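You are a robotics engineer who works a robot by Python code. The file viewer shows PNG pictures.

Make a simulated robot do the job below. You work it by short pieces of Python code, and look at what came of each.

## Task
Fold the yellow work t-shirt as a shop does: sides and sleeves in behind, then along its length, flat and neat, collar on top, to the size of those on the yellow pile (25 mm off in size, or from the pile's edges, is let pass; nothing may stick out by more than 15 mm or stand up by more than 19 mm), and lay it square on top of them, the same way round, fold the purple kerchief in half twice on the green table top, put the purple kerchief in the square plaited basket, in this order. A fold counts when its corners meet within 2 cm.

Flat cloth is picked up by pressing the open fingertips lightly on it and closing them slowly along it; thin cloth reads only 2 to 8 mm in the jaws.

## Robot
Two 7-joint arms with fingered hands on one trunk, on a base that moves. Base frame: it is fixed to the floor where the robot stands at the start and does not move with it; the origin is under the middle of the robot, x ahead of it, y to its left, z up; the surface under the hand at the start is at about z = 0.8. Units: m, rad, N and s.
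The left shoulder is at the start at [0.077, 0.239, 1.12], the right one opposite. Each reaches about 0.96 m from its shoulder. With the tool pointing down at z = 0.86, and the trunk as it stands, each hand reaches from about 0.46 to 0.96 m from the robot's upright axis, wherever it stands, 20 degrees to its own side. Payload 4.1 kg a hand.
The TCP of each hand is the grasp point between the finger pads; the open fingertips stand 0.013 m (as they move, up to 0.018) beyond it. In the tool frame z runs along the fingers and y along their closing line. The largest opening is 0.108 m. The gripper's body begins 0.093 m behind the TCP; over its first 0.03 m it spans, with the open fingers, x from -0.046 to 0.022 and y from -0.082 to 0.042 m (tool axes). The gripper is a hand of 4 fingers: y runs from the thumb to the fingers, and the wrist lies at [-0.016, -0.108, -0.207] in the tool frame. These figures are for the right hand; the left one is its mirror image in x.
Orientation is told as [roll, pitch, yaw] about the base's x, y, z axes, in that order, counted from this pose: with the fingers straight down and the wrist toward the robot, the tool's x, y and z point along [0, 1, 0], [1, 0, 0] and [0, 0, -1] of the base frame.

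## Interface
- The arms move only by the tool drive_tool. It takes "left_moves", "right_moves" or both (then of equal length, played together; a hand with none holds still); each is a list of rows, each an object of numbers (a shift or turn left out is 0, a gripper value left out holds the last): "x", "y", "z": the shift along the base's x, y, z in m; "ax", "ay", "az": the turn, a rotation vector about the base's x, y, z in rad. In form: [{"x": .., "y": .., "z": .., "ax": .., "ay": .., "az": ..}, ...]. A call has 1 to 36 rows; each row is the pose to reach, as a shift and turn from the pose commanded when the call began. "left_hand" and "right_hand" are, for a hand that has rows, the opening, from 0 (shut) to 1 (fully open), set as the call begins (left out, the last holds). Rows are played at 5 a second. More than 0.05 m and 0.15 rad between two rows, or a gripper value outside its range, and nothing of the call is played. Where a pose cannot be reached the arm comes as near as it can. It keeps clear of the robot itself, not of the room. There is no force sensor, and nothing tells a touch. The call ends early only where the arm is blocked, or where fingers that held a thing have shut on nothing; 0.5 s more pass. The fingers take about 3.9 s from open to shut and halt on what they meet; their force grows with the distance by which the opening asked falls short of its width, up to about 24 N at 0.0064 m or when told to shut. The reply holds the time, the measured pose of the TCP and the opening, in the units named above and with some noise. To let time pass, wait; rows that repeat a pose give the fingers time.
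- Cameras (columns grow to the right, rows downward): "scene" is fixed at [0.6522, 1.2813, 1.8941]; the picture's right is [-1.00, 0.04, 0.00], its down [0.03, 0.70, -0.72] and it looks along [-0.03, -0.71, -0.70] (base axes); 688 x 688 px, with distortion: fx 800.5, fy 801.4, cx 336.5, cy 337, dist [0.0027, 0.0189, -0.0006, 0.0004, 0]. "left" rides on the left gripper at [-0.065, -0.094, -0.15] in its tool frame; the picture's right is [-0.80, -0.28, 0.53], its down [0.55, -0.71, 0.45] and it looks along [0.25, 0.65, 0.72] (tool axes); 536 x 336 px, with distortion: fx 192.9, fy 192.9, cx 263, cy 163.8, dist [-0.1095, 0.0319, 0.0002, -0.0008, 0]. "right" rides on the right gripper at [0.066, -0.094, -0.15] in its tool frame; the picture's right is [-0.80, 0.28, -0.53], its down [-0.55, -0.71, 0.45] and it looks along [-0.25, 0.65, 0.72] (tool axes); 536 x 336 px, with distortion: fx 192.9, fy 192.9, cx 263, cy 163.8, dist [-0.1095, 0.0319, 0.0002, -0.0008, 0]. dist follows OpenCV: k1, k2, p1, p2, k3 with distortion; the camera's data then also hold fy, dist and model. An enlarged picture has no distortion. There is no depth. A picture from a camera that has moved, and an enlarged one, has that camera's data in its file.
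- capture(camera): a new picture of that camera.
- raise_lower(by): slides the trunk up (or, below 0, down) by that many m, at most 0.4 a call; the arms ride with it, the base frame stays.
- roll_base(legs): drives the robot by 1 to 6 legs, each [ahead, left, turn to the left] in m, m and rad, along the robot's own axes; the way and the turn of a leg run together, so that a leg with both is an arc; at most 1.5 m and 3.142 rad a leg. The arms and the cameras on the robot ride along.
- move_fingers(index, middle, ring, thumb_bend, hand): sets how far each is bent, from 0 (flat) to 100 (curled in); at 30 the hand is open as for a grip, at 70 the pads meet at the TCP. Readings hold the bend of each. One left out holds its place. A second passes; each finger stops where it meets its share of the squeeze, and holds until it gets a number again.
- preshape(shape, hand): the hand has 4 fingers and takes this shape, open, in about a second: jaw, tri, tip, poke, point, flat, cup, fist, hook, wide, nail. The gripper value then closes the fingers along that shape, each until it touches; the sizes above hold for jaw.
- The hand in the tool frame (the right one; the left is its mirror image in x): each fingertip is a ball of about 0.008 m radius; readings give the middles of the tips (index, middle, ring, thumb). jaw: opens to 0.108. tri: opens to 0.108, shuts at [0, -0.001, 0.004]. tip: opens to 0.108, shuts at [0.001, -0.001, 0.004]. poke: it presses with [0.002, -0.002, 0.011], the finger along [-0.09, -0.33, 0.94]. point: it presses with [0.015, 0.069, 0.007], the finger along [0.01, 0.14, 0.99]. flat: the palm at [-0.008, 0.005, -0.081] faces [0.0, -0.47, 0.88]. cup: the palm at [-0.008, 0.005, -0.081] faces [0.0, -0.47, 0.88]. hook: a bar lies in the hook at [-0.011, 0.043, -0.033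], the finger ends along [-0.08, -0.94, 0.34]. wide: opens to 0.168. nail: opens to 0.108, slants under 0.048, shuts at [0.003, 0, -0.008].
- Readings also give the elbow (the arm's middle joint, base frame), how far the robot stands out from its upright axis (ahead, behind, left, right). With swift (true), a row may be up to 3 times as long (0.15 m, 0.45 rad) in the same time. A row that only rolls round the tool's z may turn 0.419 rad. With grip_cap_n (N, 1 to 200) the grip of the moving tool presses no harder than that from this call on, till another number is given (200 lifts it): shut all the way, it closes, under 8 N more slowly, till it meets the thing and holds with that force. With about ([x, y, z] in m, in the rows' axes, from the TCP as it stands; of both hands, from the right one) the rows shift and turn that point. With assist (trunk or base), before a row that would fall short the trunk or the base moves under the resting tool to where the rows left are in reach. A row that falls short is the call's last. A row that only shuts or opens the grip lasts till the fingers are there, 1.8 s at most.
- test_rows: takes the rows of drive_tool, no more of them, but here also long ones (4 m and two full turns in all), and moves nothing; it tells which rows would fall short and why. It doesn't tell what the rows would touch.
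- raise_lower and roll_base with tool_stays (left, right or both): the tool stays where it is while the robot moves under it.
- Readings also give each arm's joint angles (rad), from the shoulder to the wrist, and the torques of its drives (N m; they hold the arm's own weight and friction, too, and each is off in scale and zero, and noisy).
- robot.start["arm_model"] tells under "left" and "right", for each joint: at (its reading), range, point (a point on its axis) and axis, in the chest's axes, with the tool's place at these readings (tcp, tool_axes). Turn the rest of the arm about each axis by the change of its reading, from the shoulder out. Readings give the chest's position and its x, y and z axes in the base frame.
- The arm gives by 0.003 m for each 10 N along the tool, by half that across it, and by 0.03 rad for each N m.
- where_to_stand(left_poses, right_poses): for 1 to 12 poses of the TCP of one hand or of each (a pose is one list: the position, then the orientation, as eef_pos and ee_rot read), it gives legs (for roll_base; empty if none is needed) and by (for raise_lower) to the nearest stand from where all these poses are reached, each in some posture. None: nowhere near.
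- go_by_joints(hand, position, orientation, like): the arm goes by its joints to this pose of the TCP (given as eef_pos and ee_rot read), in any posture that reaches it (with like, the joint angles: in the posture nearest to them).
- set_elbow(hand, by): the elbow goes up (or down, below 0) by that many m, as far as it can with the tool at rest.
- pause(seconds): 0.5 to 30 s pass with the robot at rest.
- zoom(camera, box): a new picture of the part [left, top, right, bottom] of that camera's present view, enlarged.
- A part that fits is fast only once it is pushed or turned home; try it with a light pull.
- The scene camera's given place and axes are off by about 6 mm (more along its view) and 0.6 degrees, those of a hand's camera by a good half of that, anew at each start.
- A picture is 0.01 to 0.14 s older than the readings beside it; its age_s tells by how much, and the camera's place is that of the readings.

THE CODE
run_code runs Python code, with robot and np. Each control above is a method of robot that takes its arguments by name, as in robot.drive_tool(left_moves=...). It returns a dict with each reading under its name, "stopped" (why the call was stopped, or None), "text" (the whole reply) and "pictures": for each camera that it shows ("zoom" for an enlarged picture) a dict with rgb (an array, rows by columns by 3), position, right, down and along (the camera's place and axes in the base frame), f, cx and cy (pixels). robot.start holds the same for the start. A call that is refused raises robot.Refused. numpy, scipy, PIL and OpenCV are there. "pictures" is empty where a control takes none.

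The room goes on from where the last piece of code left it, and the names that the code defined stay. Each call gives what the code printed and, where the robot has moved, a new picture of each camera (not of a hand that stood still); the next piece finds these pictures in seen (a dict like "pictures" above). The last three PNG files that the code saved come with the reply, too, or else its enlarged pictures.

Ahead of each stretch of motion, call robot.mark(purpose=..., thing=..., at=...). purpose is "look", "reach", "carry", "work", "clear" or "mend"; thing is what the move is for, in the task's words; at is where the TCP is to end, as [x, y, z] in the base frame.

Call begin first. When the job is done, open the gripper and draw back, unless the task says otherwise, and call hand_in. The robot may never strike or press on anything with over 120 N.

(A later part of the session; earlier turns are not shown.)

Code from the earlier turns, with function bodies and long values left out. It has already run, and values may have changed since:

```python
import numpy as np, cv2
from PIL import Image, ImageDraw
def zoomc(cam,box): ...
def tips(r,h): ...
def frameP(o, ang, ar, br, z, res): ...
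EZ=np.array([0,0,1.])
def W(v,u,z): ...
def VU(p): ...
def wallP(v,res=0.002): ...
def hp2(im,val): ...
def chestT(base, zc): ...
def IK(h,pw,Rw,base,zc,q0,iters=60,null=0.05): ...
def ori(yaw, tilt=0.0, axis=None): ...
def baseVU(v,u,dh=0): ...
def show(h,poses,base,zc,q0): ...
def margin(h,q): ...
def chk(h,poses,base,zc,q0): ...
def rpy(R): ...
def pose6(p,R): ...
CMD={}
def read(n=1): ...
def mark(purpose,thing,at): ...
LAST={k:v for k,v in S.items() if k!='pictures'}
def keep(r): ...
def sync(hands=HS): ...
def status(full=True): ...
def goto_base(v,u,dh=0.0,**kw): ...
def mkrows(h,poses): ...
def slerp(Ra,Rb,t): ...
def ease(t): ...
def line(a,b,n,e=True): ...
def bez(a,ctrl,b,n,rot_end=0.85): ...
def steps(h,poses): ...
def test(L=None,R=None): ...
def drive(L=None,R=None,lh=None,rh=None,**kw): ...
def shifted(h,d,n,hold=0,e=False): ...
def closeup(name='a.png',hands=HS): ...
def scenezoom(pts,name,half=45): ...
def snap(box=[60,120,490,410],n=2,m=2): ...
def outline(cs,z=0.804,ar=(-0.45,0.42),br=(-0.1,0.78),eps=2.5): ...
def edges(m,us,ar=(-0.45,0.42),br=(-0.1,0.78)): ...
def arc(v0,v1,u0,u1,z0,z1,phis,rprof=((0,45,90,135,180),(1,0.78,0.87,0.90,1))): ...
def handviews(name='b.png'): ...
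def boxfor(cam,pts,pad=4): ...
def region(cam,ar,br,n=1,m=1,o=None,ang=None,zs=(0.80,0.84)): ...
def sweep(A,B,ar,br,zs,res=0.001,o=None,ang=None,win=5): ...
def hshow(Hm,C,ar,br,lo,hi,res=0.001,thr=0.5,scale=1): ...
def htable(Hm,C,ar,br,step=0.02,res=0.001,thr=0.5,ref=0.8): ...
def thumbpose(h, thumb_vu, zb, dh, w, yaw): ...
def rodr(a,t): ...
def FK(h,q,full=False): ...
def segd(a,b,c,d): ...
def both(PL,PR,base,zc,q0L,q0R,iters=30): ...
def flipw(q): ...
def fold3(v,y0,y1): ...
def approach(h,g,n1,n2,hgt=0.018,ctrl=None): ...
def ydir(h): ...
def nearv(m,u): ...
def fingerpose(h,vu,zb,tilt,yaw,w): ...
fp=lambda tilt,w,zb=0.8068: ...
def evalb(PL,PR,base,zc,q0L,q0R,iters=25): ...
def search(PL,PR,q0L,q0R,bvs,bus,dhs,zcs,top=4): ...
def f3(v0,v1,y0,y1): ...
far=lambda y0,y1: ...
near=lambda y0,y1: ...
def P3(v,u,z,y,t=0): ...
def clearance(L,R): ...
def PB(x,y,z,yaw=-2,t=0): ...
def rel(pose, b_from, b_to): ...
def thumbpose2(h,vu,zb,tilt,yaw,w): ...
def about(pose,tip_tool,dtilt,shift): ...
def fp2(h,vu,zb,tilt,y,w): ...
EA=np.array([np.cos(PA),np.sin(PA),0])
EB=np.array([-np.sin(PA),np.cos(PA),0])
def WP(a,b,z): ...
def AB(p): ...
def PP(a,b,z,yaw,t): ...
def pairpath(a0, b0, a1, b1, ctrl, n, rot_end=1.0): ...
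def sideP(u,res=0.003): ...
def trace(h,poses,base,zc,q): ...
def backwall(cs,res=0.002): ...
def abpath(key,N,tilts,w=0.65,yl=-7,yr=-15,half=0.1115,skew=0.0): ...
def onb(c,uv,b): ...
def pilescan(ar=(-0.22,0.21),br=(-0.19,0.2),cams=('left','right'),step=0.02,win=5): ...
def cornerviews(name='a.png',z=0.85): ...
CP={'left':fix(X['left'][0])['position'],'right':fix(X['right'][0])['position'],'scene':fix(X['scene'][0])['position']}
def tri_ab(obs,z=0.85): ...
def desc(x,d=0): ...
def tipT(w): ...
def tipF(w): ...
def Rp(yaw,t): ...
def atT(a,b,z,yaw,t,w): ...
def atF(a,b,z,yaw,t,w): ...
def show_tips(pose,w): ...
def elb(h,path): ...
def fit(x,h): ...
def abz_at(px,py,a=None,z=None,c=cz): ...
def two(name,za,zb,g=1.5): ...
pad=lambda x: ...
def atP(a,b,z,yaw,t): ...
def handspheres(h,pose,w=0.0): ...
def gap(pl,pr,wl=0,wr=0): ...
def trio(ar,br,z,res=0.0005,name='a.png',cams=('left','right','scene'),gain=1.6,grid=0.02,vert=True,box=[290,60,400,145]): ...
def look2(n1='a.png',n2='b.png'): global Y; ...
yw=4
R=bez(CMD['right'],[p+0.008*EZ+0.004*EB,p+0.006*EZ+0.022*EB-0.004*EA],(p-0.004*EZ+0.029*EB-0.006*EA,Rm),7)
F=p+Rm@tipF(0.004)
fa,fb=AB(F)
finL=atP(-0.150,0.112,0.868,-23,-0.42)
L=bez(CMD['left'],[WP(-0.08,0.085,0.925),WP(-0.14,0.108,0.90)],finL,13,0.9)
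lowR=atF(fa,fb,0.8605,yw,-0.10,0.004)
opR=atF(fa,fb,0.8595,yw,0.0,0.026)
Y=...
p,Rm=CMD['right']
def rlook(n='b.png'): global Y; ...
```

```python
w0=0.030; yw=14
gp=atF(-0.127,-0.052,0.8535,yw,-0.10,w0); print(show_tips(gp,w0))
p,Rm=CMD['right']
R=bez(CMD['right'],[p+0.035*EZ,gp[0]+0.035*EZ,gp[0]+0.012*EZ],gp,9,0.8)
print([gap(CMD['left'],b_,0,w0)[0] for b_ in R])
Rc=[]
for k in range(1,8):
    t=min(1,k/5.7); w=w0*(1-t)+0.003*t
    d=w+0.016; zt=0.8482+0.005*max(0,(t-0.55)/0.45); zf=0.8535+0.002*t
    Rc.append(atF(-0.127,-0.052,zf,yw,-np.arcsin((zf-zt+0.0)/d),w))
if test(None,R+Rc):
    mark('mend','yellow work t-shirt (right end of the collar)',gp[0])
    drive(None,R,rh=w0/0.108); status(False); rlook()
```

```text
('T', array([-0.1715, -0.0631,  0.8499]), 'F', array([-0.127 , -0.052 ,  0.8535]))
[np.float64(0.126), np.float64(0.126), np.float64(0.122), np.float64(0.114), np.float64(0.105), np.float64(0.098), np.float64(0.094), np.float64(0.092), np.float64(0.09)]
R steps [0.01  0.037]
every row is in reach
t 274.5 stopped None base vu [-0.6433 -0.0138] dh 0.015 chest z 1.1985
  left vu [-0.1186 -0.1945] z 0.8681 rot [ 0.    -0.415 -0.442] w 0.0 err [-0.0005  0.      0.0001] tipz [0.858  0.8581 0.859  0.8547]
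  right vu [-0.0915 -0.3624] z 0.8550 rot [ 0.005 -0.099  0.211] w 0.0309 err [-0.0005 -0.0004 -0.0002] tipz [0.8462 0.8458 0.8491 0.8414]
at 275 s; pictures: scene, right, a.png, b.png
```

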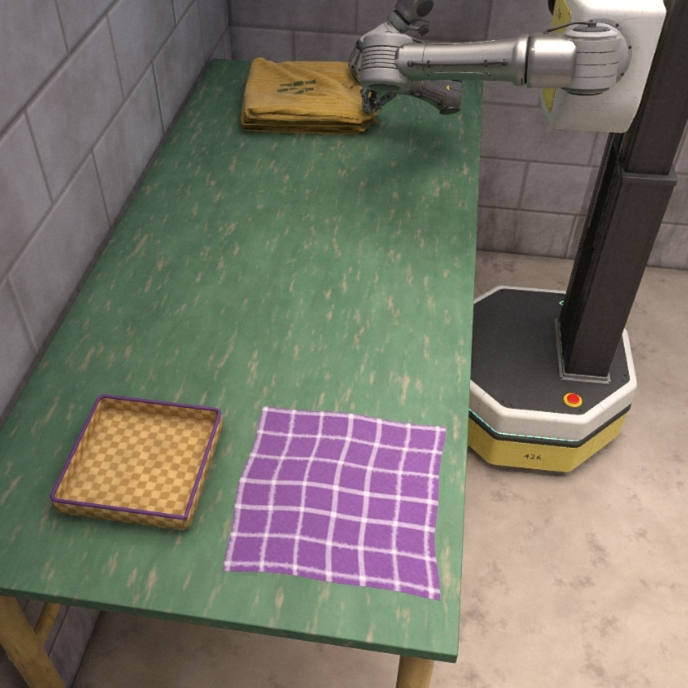

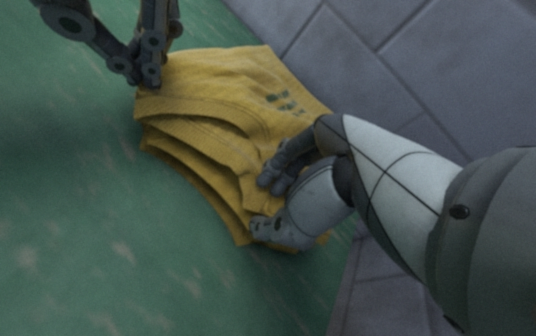

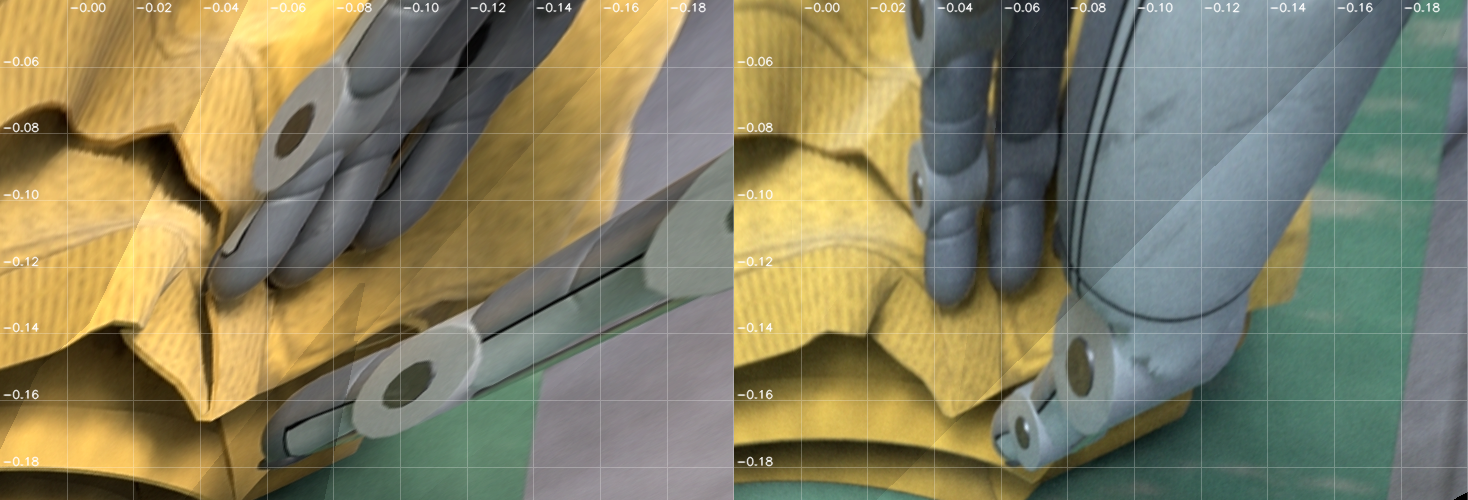

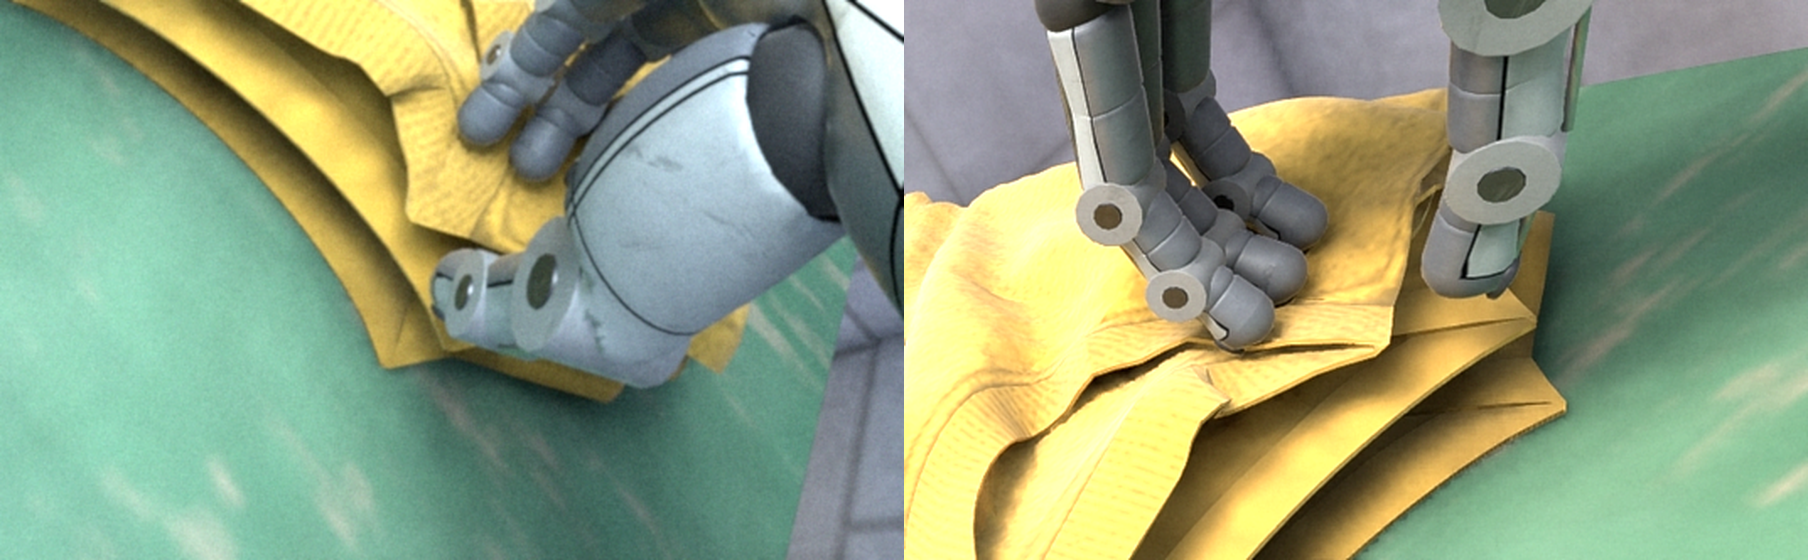

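```python
Rc=[]
for k in range(1,8):
    t=min(1,k/5.7); w=w0*(1-t)+0.003*t
    d=w+0.016; zt=0.8474+0.0055*max(0,(t-0.45)/0.55); zf=0.8528+0.002*t
    Rc.append(atF(-0.127,-0.052,zf,yw,-np.arcsin((zf-zt)/d),w))
drive(None,Rc,rh=0.0); status(False)
p,Rm=CMD['right']; print(AB(p))
tgt=atP(-0.149,-0.088,0.868,12,-0.35)
R=bez(CMD['right'],[p+0.016*EZ,tgt[0]+0.008*EZ],tgt,7)
if test(None,R):
    drive(None,R); status(False)
    Y=trio((-0.2,0.23),(-0.2,0.2),0.85,0.0007,vert=False,box=[235,45,400,145],grid=0.05)
    print({k:(AB(v),round(v[2],3)) for k,v in CP.items()})
    two('b.png',zoomc('right',[170,150,340,290])['rgb'],zoomc('left',[320,50,430,160])['rgb'],g=1.8)
```

```text
t 276.4 stopped None base vu [-0.6432 -0.0138] dh 0.015 chest z 1.1985
  left vu [-0.1187 -0.1945] z 0.8682 rot [ 0.    -0.415 -0.442] w 0.0 err [-0.0006  0.      0.0002] tipz [0.8581 0.8582 0.8591 0.8548]
  right vu [-0.0797 -0.3568] z 0.8581 rot [ 0.003 -0.099  0.211] w 0.0 err [-0.0009  0.0001  0.0003] tipz [0.8451 0.8448 0.8492 0.8452]
[-0.1366 -0.0544]
R steps [0.01 0.05]
every row is in reach
t 278.5 stopped None base vu [-0.6432 -0.0138] dh 0.015 chest z 1.1985
  left vu [-0.1186 -0.1945] z 0.8681 rot [ 0.    -0.415 -0.442] w 0.0 err [-0.0005  0.      0.0001] tipz [0.858  0.8581 0.859  0.8547]
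  right vu [-0.086  -0.3924] z 0.8682 rot [ 0.002 -0.349  0.178] w 0.0 err [-0.0003 -0.0006  0.0002] tipz [0.857  0.8572 0.8605 0.8577]
{'left': (array([-0.3107,  0.1118]), np.float64(0.969)), 'right': (array([-0.3017, -0.0507]), np.float64(0.977)), 'scene': (array([-0.0405,  1.9788]), np.float64(1.89))}
at 279 s; pictures: scene, right, a.png, b.png
```

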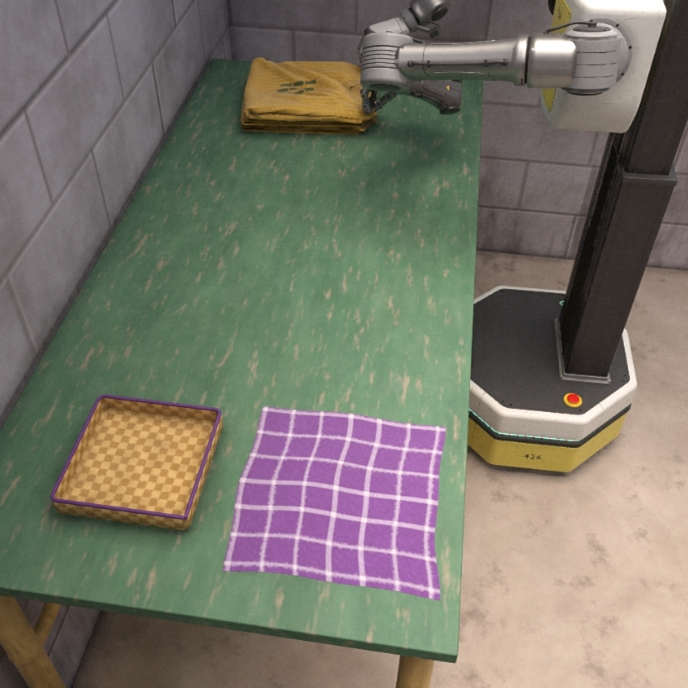

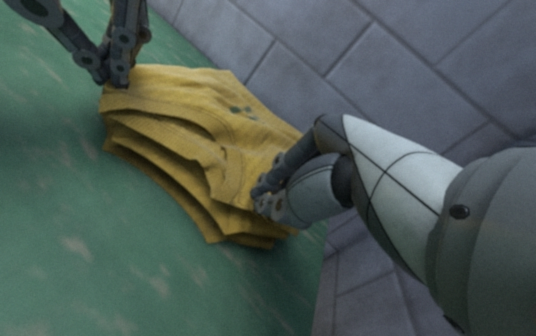

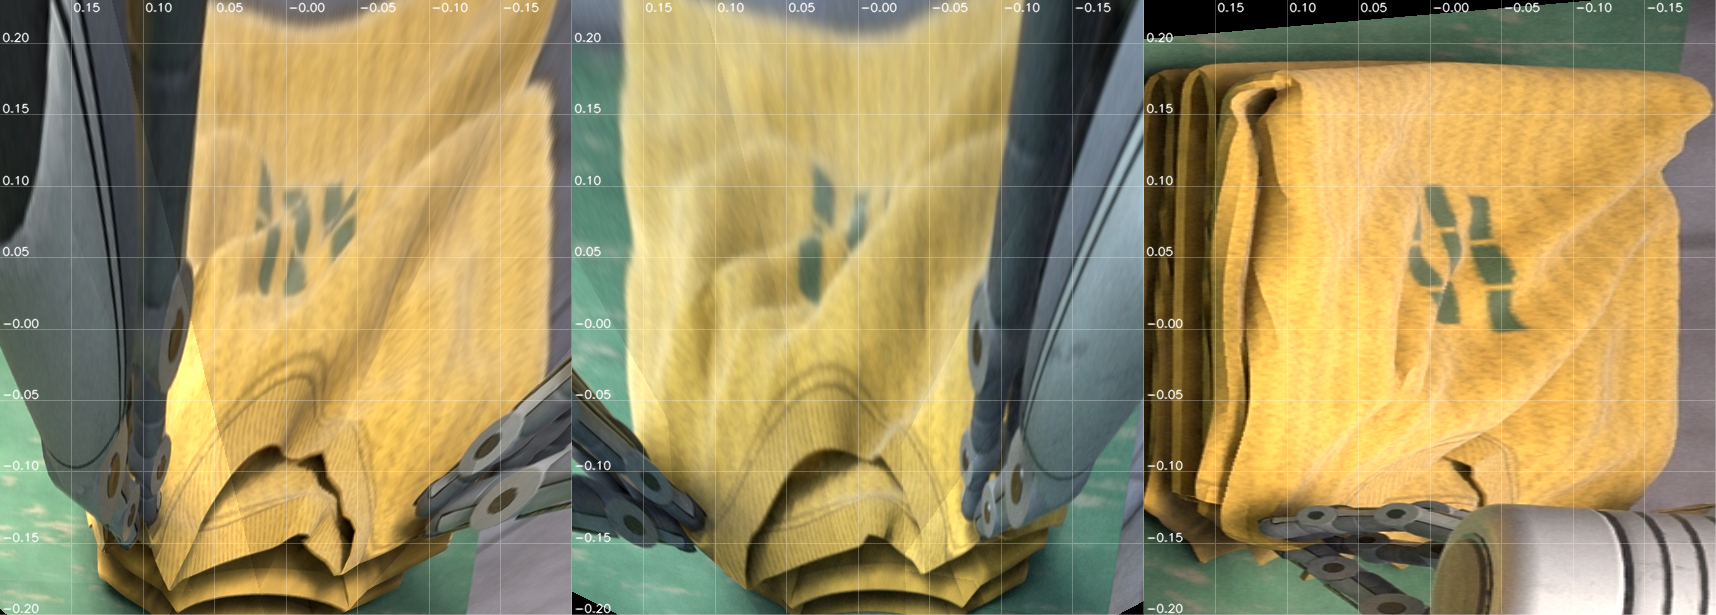

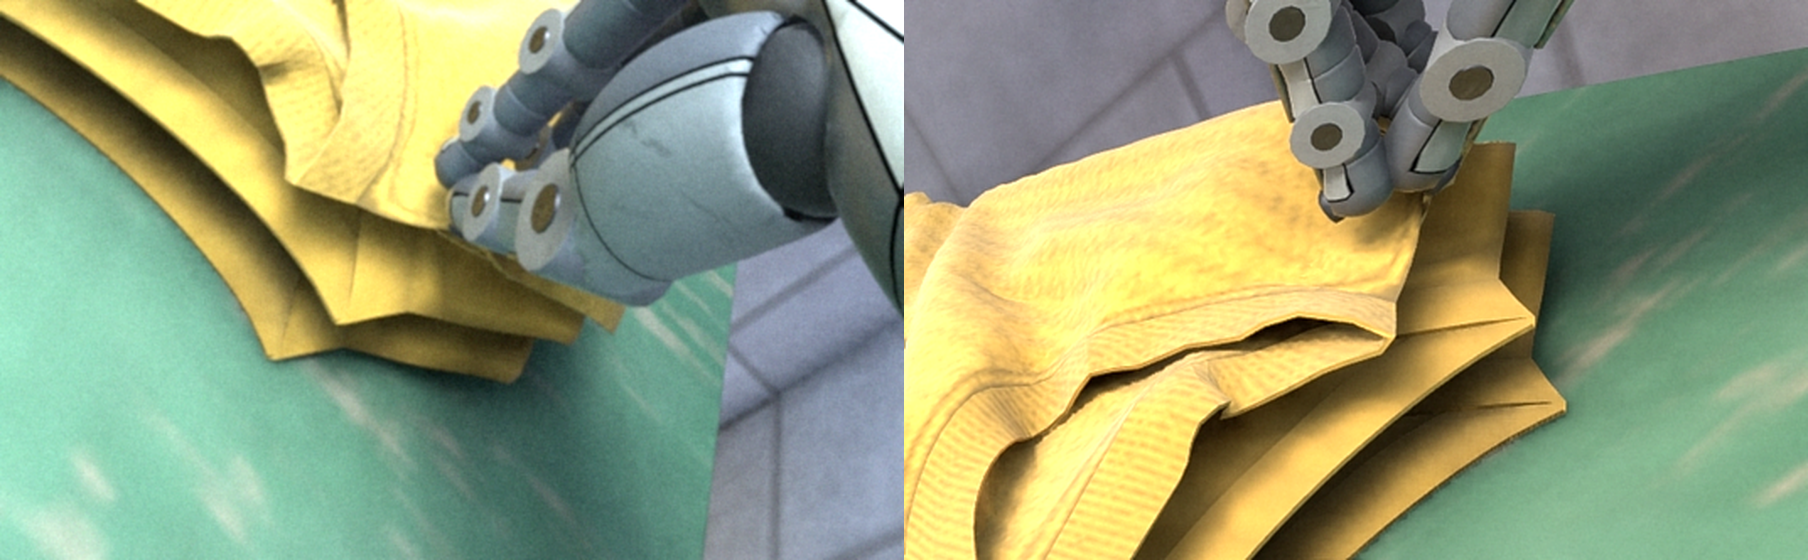

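```python
g1=atF(-0.139,-0.053,0.8485,12,0.05,0.001); print(show_tips(g1,0.001))
p,Rm=CMD['right']
R=bez(CMD['right'],[p+0.012*EZ+0.008*EB,g1[0]+0.022*EZ,g1[0]+0.008*EZ],g1,7,0.8)
if test(None,R):
    drive(None,R); status(False); print([np.round(np.r_[AB(t_),t_[2]],4) for t_ in tips(LAST,'right')]); rlook()
```

```text
('T', array([-0.1556, -0.0565,  0.8503]), 'F', array([-0.139 , -0.053 ,  0.8485]))
R steps [0.009 0.085]
every row is in reach
t 280.6 stopped None base vu [-0.6433 -0.0138] dh 0.015 chest z 1.1989
  left vu [-0.1193 -0.1944] z 0.8686 rot [ 0.    -0.415 -0.442] w 0.0 err [-0.0012  0.0002  0.0006] tipz [0.8585 0.8586 0.8595 0.8552]
  right vu [-0.0905 -0.3591] z 0.8548 rot [0.004 0.049 0.174] w 0.0 err [-0.0014 -0.0001  0.0019] tipz [0.842  0.847  0.8456 0.8457]
[array([-0.1464, -0.0438,  0.85  ]), array([-0.1526, -0.067 ,  0.855 ]), array([-0.1425, -0.0823,  0.8536]), array([-0.149 , -0.0521,  0.8537])]
at 282 s; pictures: scene, right, a.png, b.png
```

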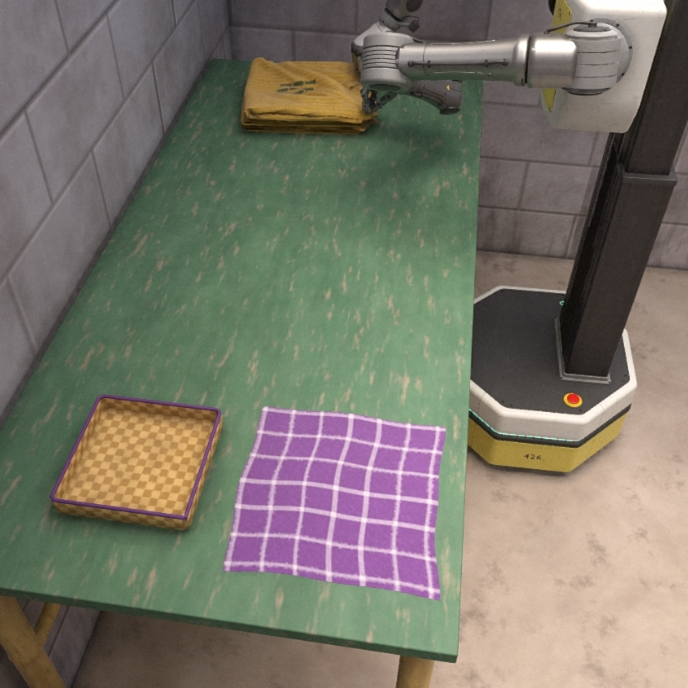

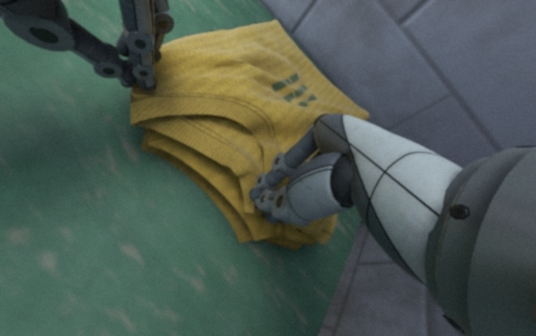

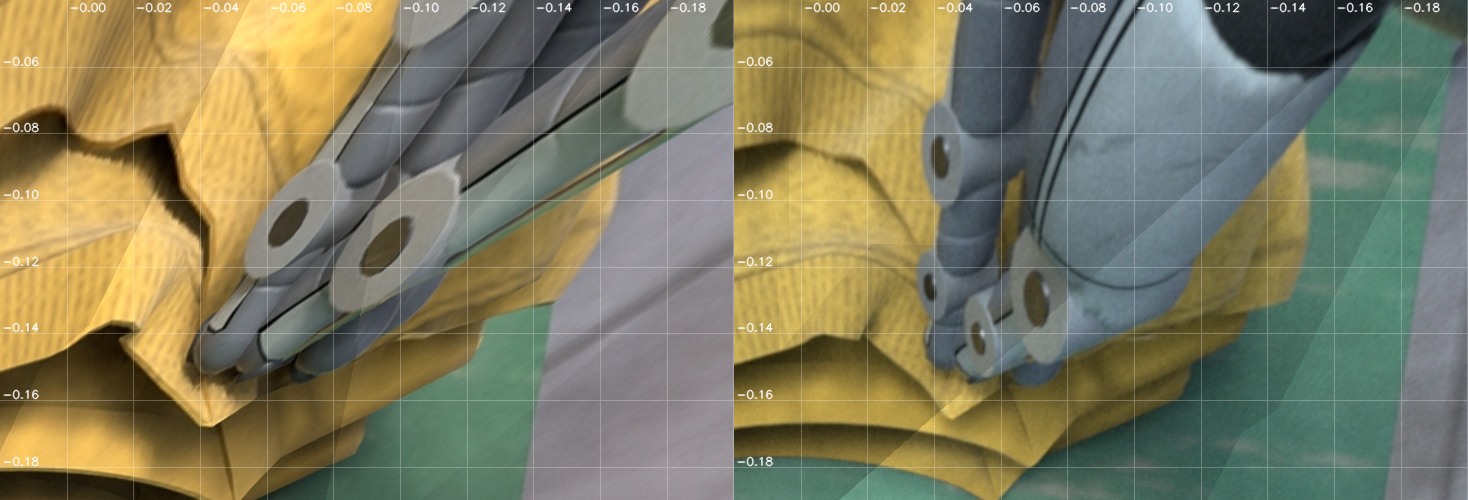

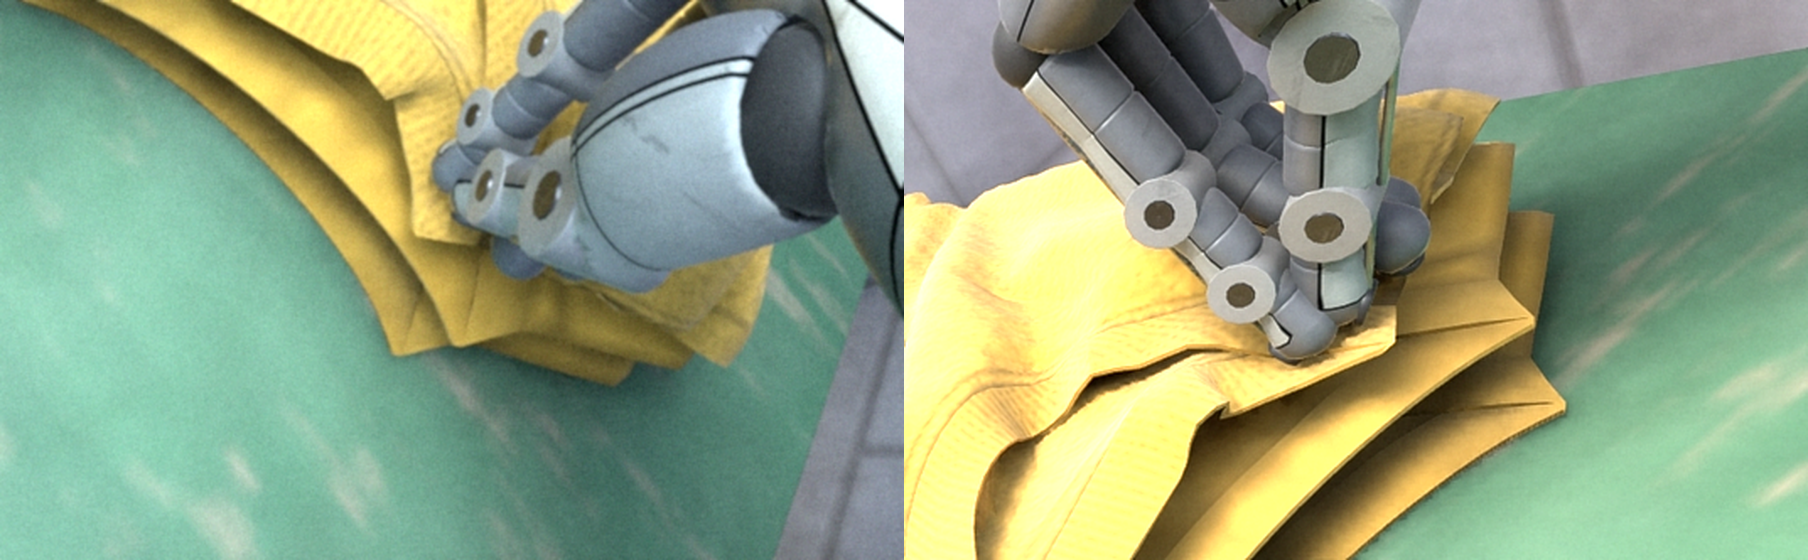

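```python
p,Rm=CMD['right']; q_=(p+0.0012*EZ,Rm)
drive(None,[q_]+line(q_,(q_[0]-0.018*EB-0.005*EA,Rm),4,False)); status(False); print([np.round(np.r_[AB(t_),t_[2]],4) for t_ in tips(LAST,'right')]); rlook()
```

```text
t 285.5 stopped None base vu [-0.6432 -0.0138] dh 0.015 chest z 1.1988
  left vu [-0.1187 -0.1944] z 0.8683 rot [ 0.    -0.415 -0.442] w 0.0 err [-0.0006  0.0001  0.0003] tipz [0.8582 0.8583 0.8592 0.8549]
  right vu [-0.0918 -0.3765] z 0.8551 rot [0.005 0.047 0.174] w 0.0 err [-0.0004  0.0008  0.001 ] tipz [0.841  0.8484 0.8468 0.8456]
[array([-0.1483, -0.0592,  0.849 ]), array([-0.1582, -0.0841,  0.8564]), array([-0.1469, -0.0987,  0.8548]), array([-0.1507, -0.0684,  0.8536])]
at 287 s; pictures: scene, right, a.png, b.png
```

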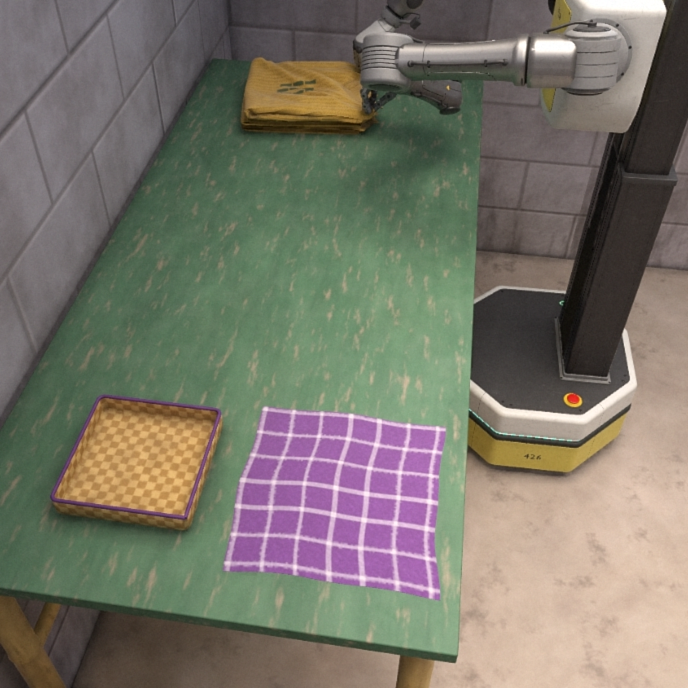

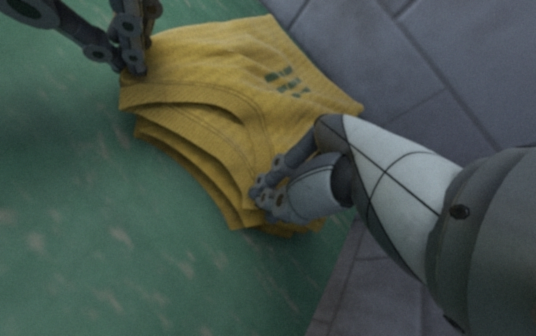

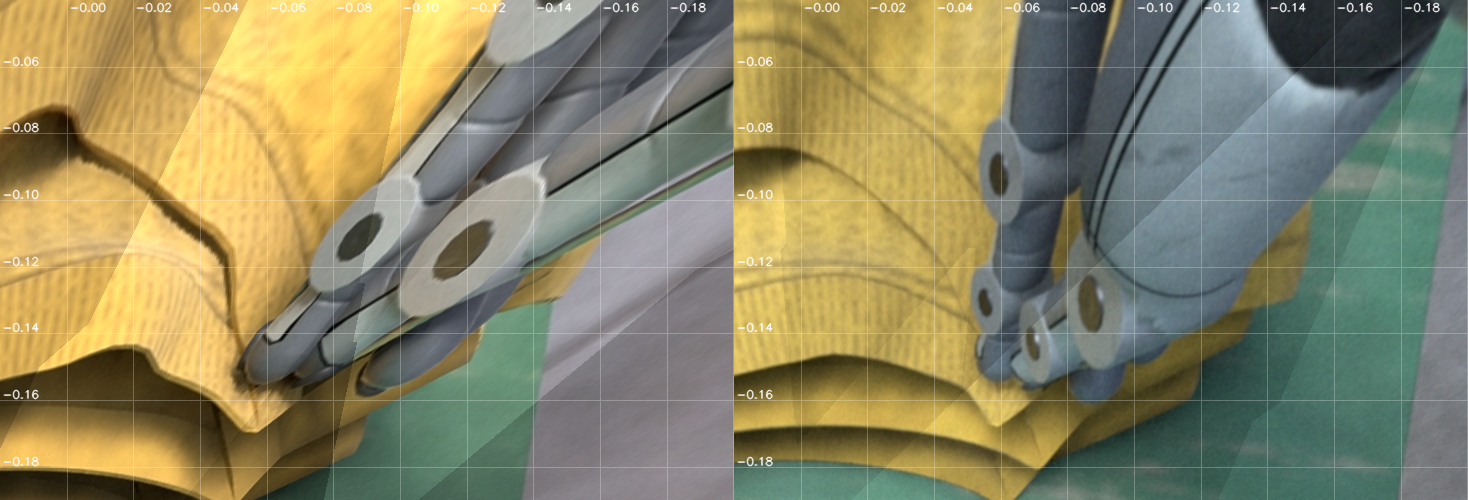

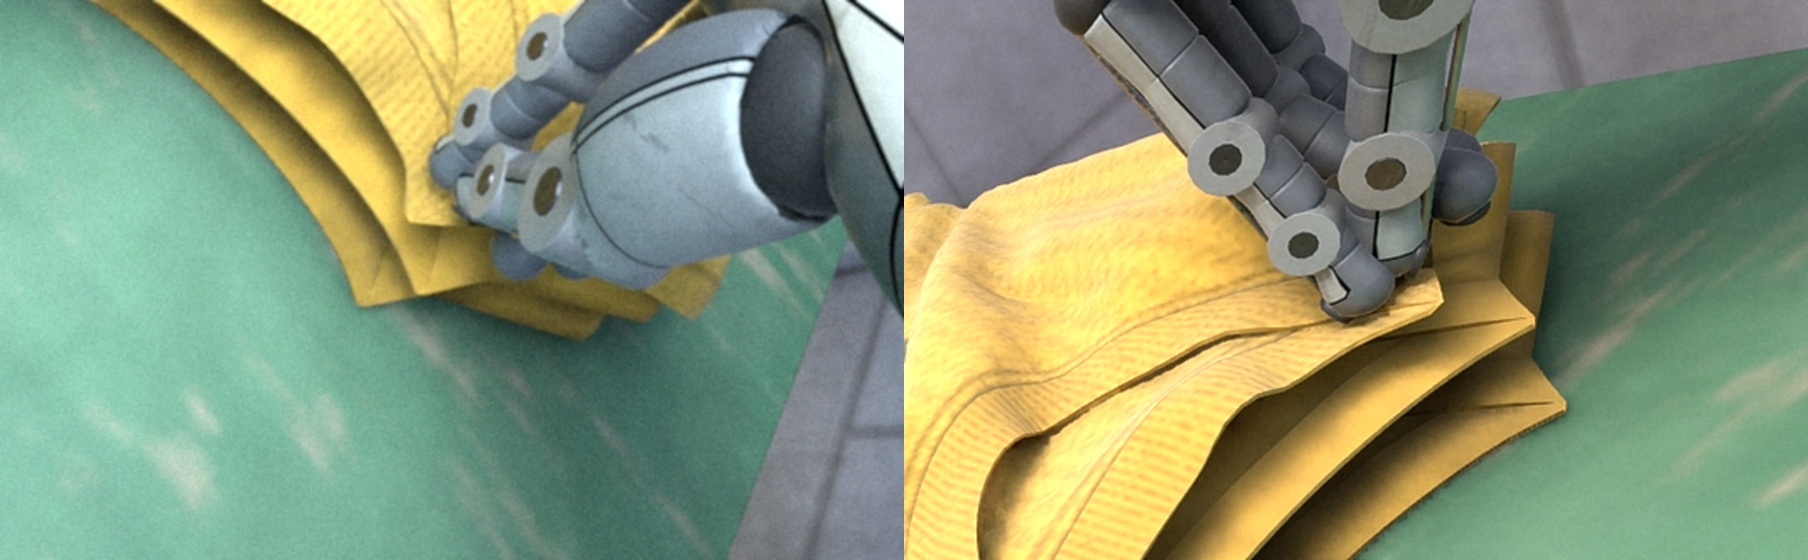

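```python
p,Rm=CMD['right']
drive(None,line(CMD['right'],(p-0.018*EB-0.006*EA-0.0003*EZ,Rm),4,False)); status(False); print([np.round(np.r_[AB(t_),t_[2]],4) for t_ in tips(LAST,'right')])
Y=trio((-0.2,0.23),(-0.2,0.2),0.85,0.0007,vert=False,box=[235,45,400,145],grid=0.05)
two('b.png',zoomc('right',[90,60,340,290])['rgb'],zoomc('left',[230,50,430,250])['rgb'],g=1.8)
```

```text
t 292.1 stopped None base vu [-0.6433 -0.0138] dh 0.015 chest z 1.1988
  left vu [-0.1187 -0.1943] z 0.8682 rot [ 0.    -0.415 -0.44 ] w 0.0 err [-0.0006  0.0002  0.0002] tipz [0.8581 0.8582 0.8591 0.8548]
  right vu [-0.0948 -0.3954] z 0.8551 rot [0.007 0.047 0.175] w 0.0 err [-0.0003  0.0007  0.0013] tipz [0.8411 0.8484 0.8467 0.8456]
[array([-0.1542, -0.0773,  0.8491]), array([-0.1641, -0.1022,  0.8564]), array([-0.1528, -0.1168,  0.8547]), array([-0.1566, -0.0865,  0.8536])]
at 294 s; pictures: scene, right, a.png, b.png
```

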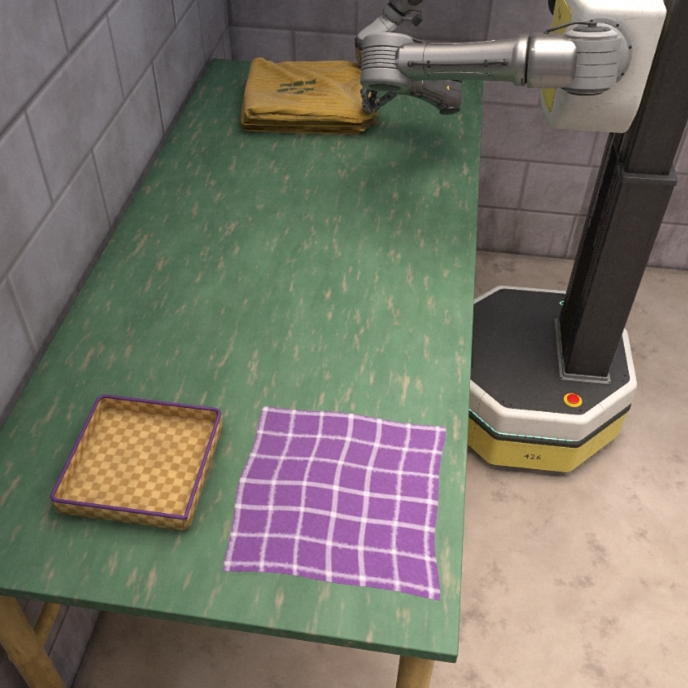

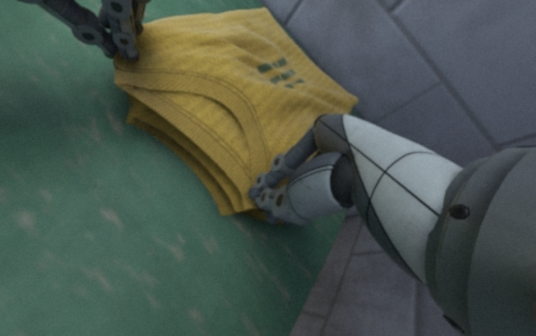

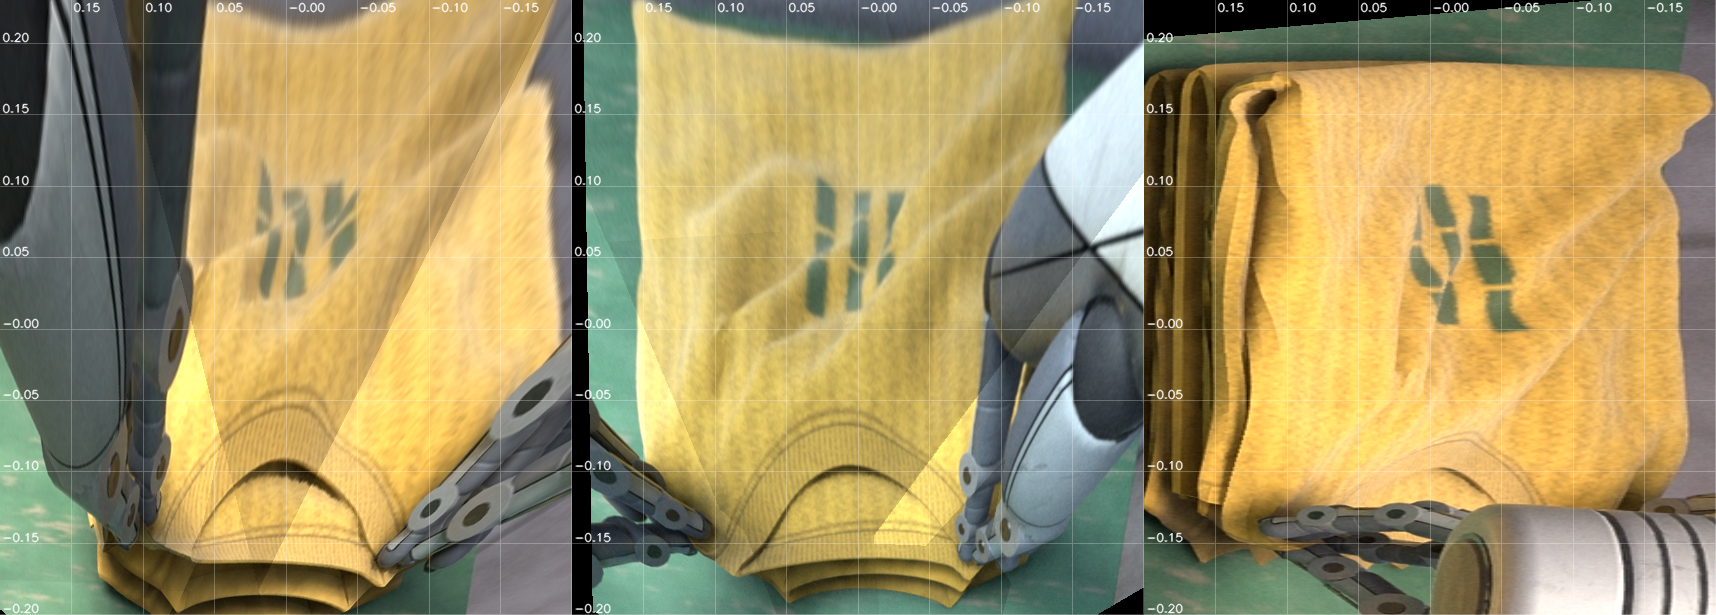

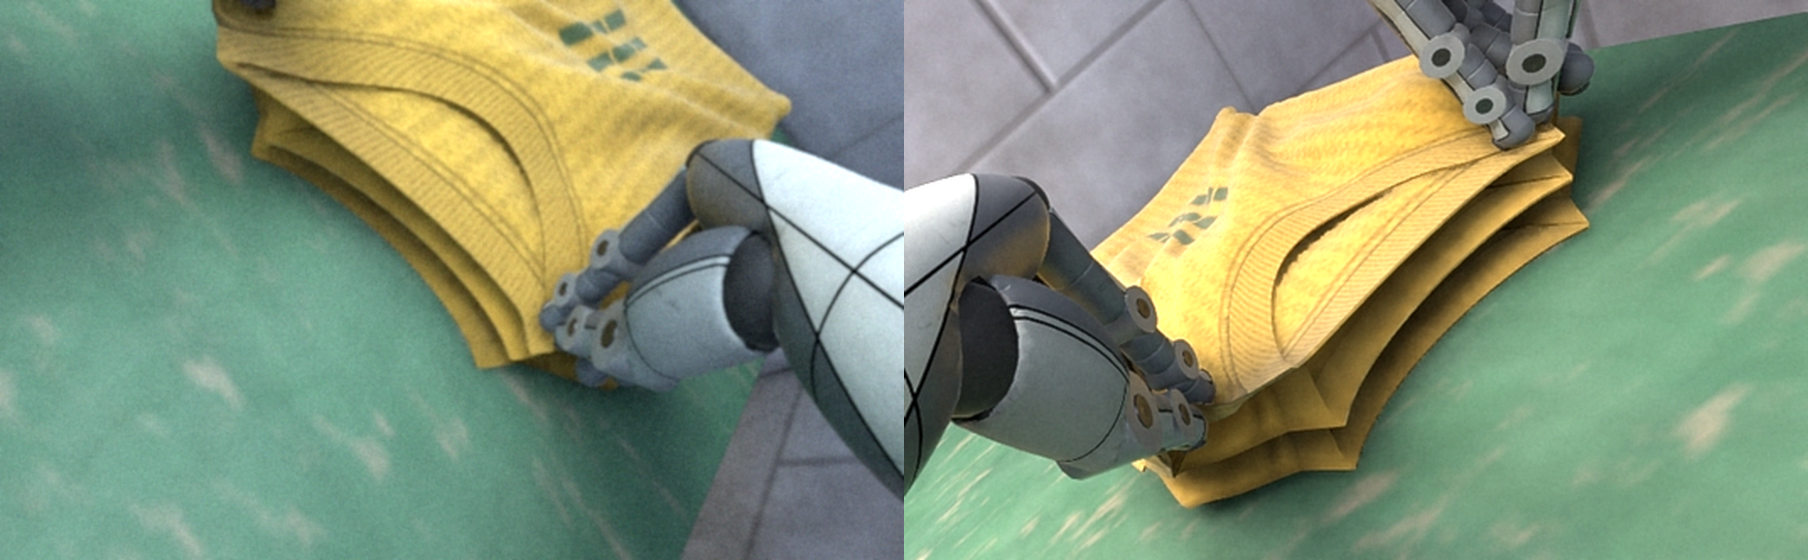

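```python
p,Rm=CMD['left']; F=p+Rm@tipF(0.002); fa,fb=AB(F); print(fa,fb,F[2])
l1=atF(fa+0.003,fb-0.005,0.863,-23,-0.35,0.002)
pr,Rr=CMD['right']
mark('clear','yellow work t-shirt',WP(-0.09,0.1415,1.0))
drive(line(CMD['left'],l1,2,False),line(CMD['right'],(pr+0.02*EZ,Rr),2,False))
l2=atF(fa+0.003,fb-0.005,0.865,-23,-0.28,0.022); l3=atF(fa+0.003,fb-0.005,0.882,-22,-0.24,0.026)
sL=atP(-0.09,0.1415,1.0,-7,0.04); sR=atP(-0.07,-0.11,1.0,-12,0.04)
L=[l2,l2,l3]+bez(l3,[l3[0]+0.06*EZ],sL,7); R=bez(CMD['right'],[CMD['right'][0]+0.07*EZ],sR,10)
print([gap(a_,b_,0.026,0.026)[0] for a_,b_ in zip(L,R)])
if test(L,R):
    drive(L,R,lh=0.027/0.108,rh=0.027/0.108); status(False)
    out2=pilescan(ar=(-0.21,0.23),br=(-0.19,0.19))
    c=zoomc('scene',[235,45,395,140]); Image.fromarray(np.clip(c['rgb']*1.5,0,255).astype(np.uint8)).resize((1376,int(1376*c['rgb'].shape[0]/c['rgb'].shape[1])),Image.LANCZOS).crop((0,320,1376,1080)).save('b.png')
```

```text
-0.14093409288492975 0.10815175074355725 0.8680174883162869
[np.float64(0.114), np.float64(0.117), np.float64(0.106), np.float64(0.098), np.float64(0.087), np.float64(0.076), np.float64(0.065), np.float64(0.058), np.float64(0.056), np.float64(0.062)]
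L steps [0.026 0.076]
R steps [0.02  0.059]
every row is in reach
t 297.1 stopped None base vu [-0.6433 -0.0138] dh 0.015 chest z 1.1996
  left vu [-0.0635 -0.1557] z 1.0003 rot [ 0.     0.04  -0.159] w 0.0285 err [0.     0.0002 0.0003] tipz [0.9875 0.9872 0.991  0.9898]
  right vu [-0.0047 -0.401 ] z 0.9995 rot [ 0.     0.042 -0.246] w 0.0273 err [-0.0003  0.0003 -0.0005] tipz [0.9866 0.9861 0.9893 0.9888]
       180  160  140  120  100   80   60   40   20    0  -20  -40  -60  -80 -100 -120 -140 -160 -180
  220   99   51   62   65   66   31   77   88   67   33   67   34   47   34   32   35   31   24   47
  200   94   13   58   58   51   51   50   48   45   43   45   45   45   43   47   50   46    .   21
  180    0   14   64   64   59   58   56   54   52   53   53   55   57   60   61   62   70    .   28
  160   -2   26   42   71   69   67   65   28   57   59   59   62   65   67   70   76   77    .    .
  140    4   22   53   74   71   68   66   59   56   53   55   58   64   67   72   80   80   33    .
  120   45   25   54   72   71   68   66    1   52   52   53   56   60   67   75   76   57   51    1
  100    0   21   51   64   71   69   64   61   55   51   52   55   62   75   75   68   63   55    .
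   80   56   14   34   72   72   69   66    1   58   54   55   57   71   74   67   70   68   52    .
   60   44   19   34   16   73   70   69   61   57   56   56   41   71   68   73   70   68   52   79
   40   49   20   49   50   74   73   72   58   58   58   60   69   69   75   69   71   68   55    0
   20   75   20   30   70   74   77   72   63   62   57   62   65   78   70   68   72   66   56   79
    0   -1   20   48   68   72   77   71   66   60   56   64   77   73   68   68   72   66   64   59
  -20   66   21   30   67   68   78   73   71   64   63   75   77   69   71   69   72   67   64    .
  -40   51   45   63   66   68   74   76   75   71   69   75   70   66   72   68   73   60   60    .
  -60    0   36   63   65   67   74   74   74   73   70   69   58   64   72   69   72   66   79   70
  -80    1   20   44   65   66   70   71   70   64   58   52   52   65   71   72   72   63    .    .
 -100    .   20   43   66   65   66   66   63   54   48   48   51   53   68   72   70   56   54   94
 -120    .    6   21   33   61   59   55   52   48   48   48   48   51   51   66   64   58   52   73
 -140    6    .    5   24   52   51   50   34   36   44   44   45   45   48   61   61   49    0    8
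 -160   51    .    .   99   46   47   49   25   29   34   43   43   44   45   59   53   24   -1   78
 -180   54    1    .    0    4   40   39   39   26   26   -2    6    4    1    0   67   32   -1    .
 -200    .    .    7   25    1    2   17   37    .    .    .    .    .    2    1    .    .    .    .
at 297 s; pictures: scene, right, left, a.png, b.png
```

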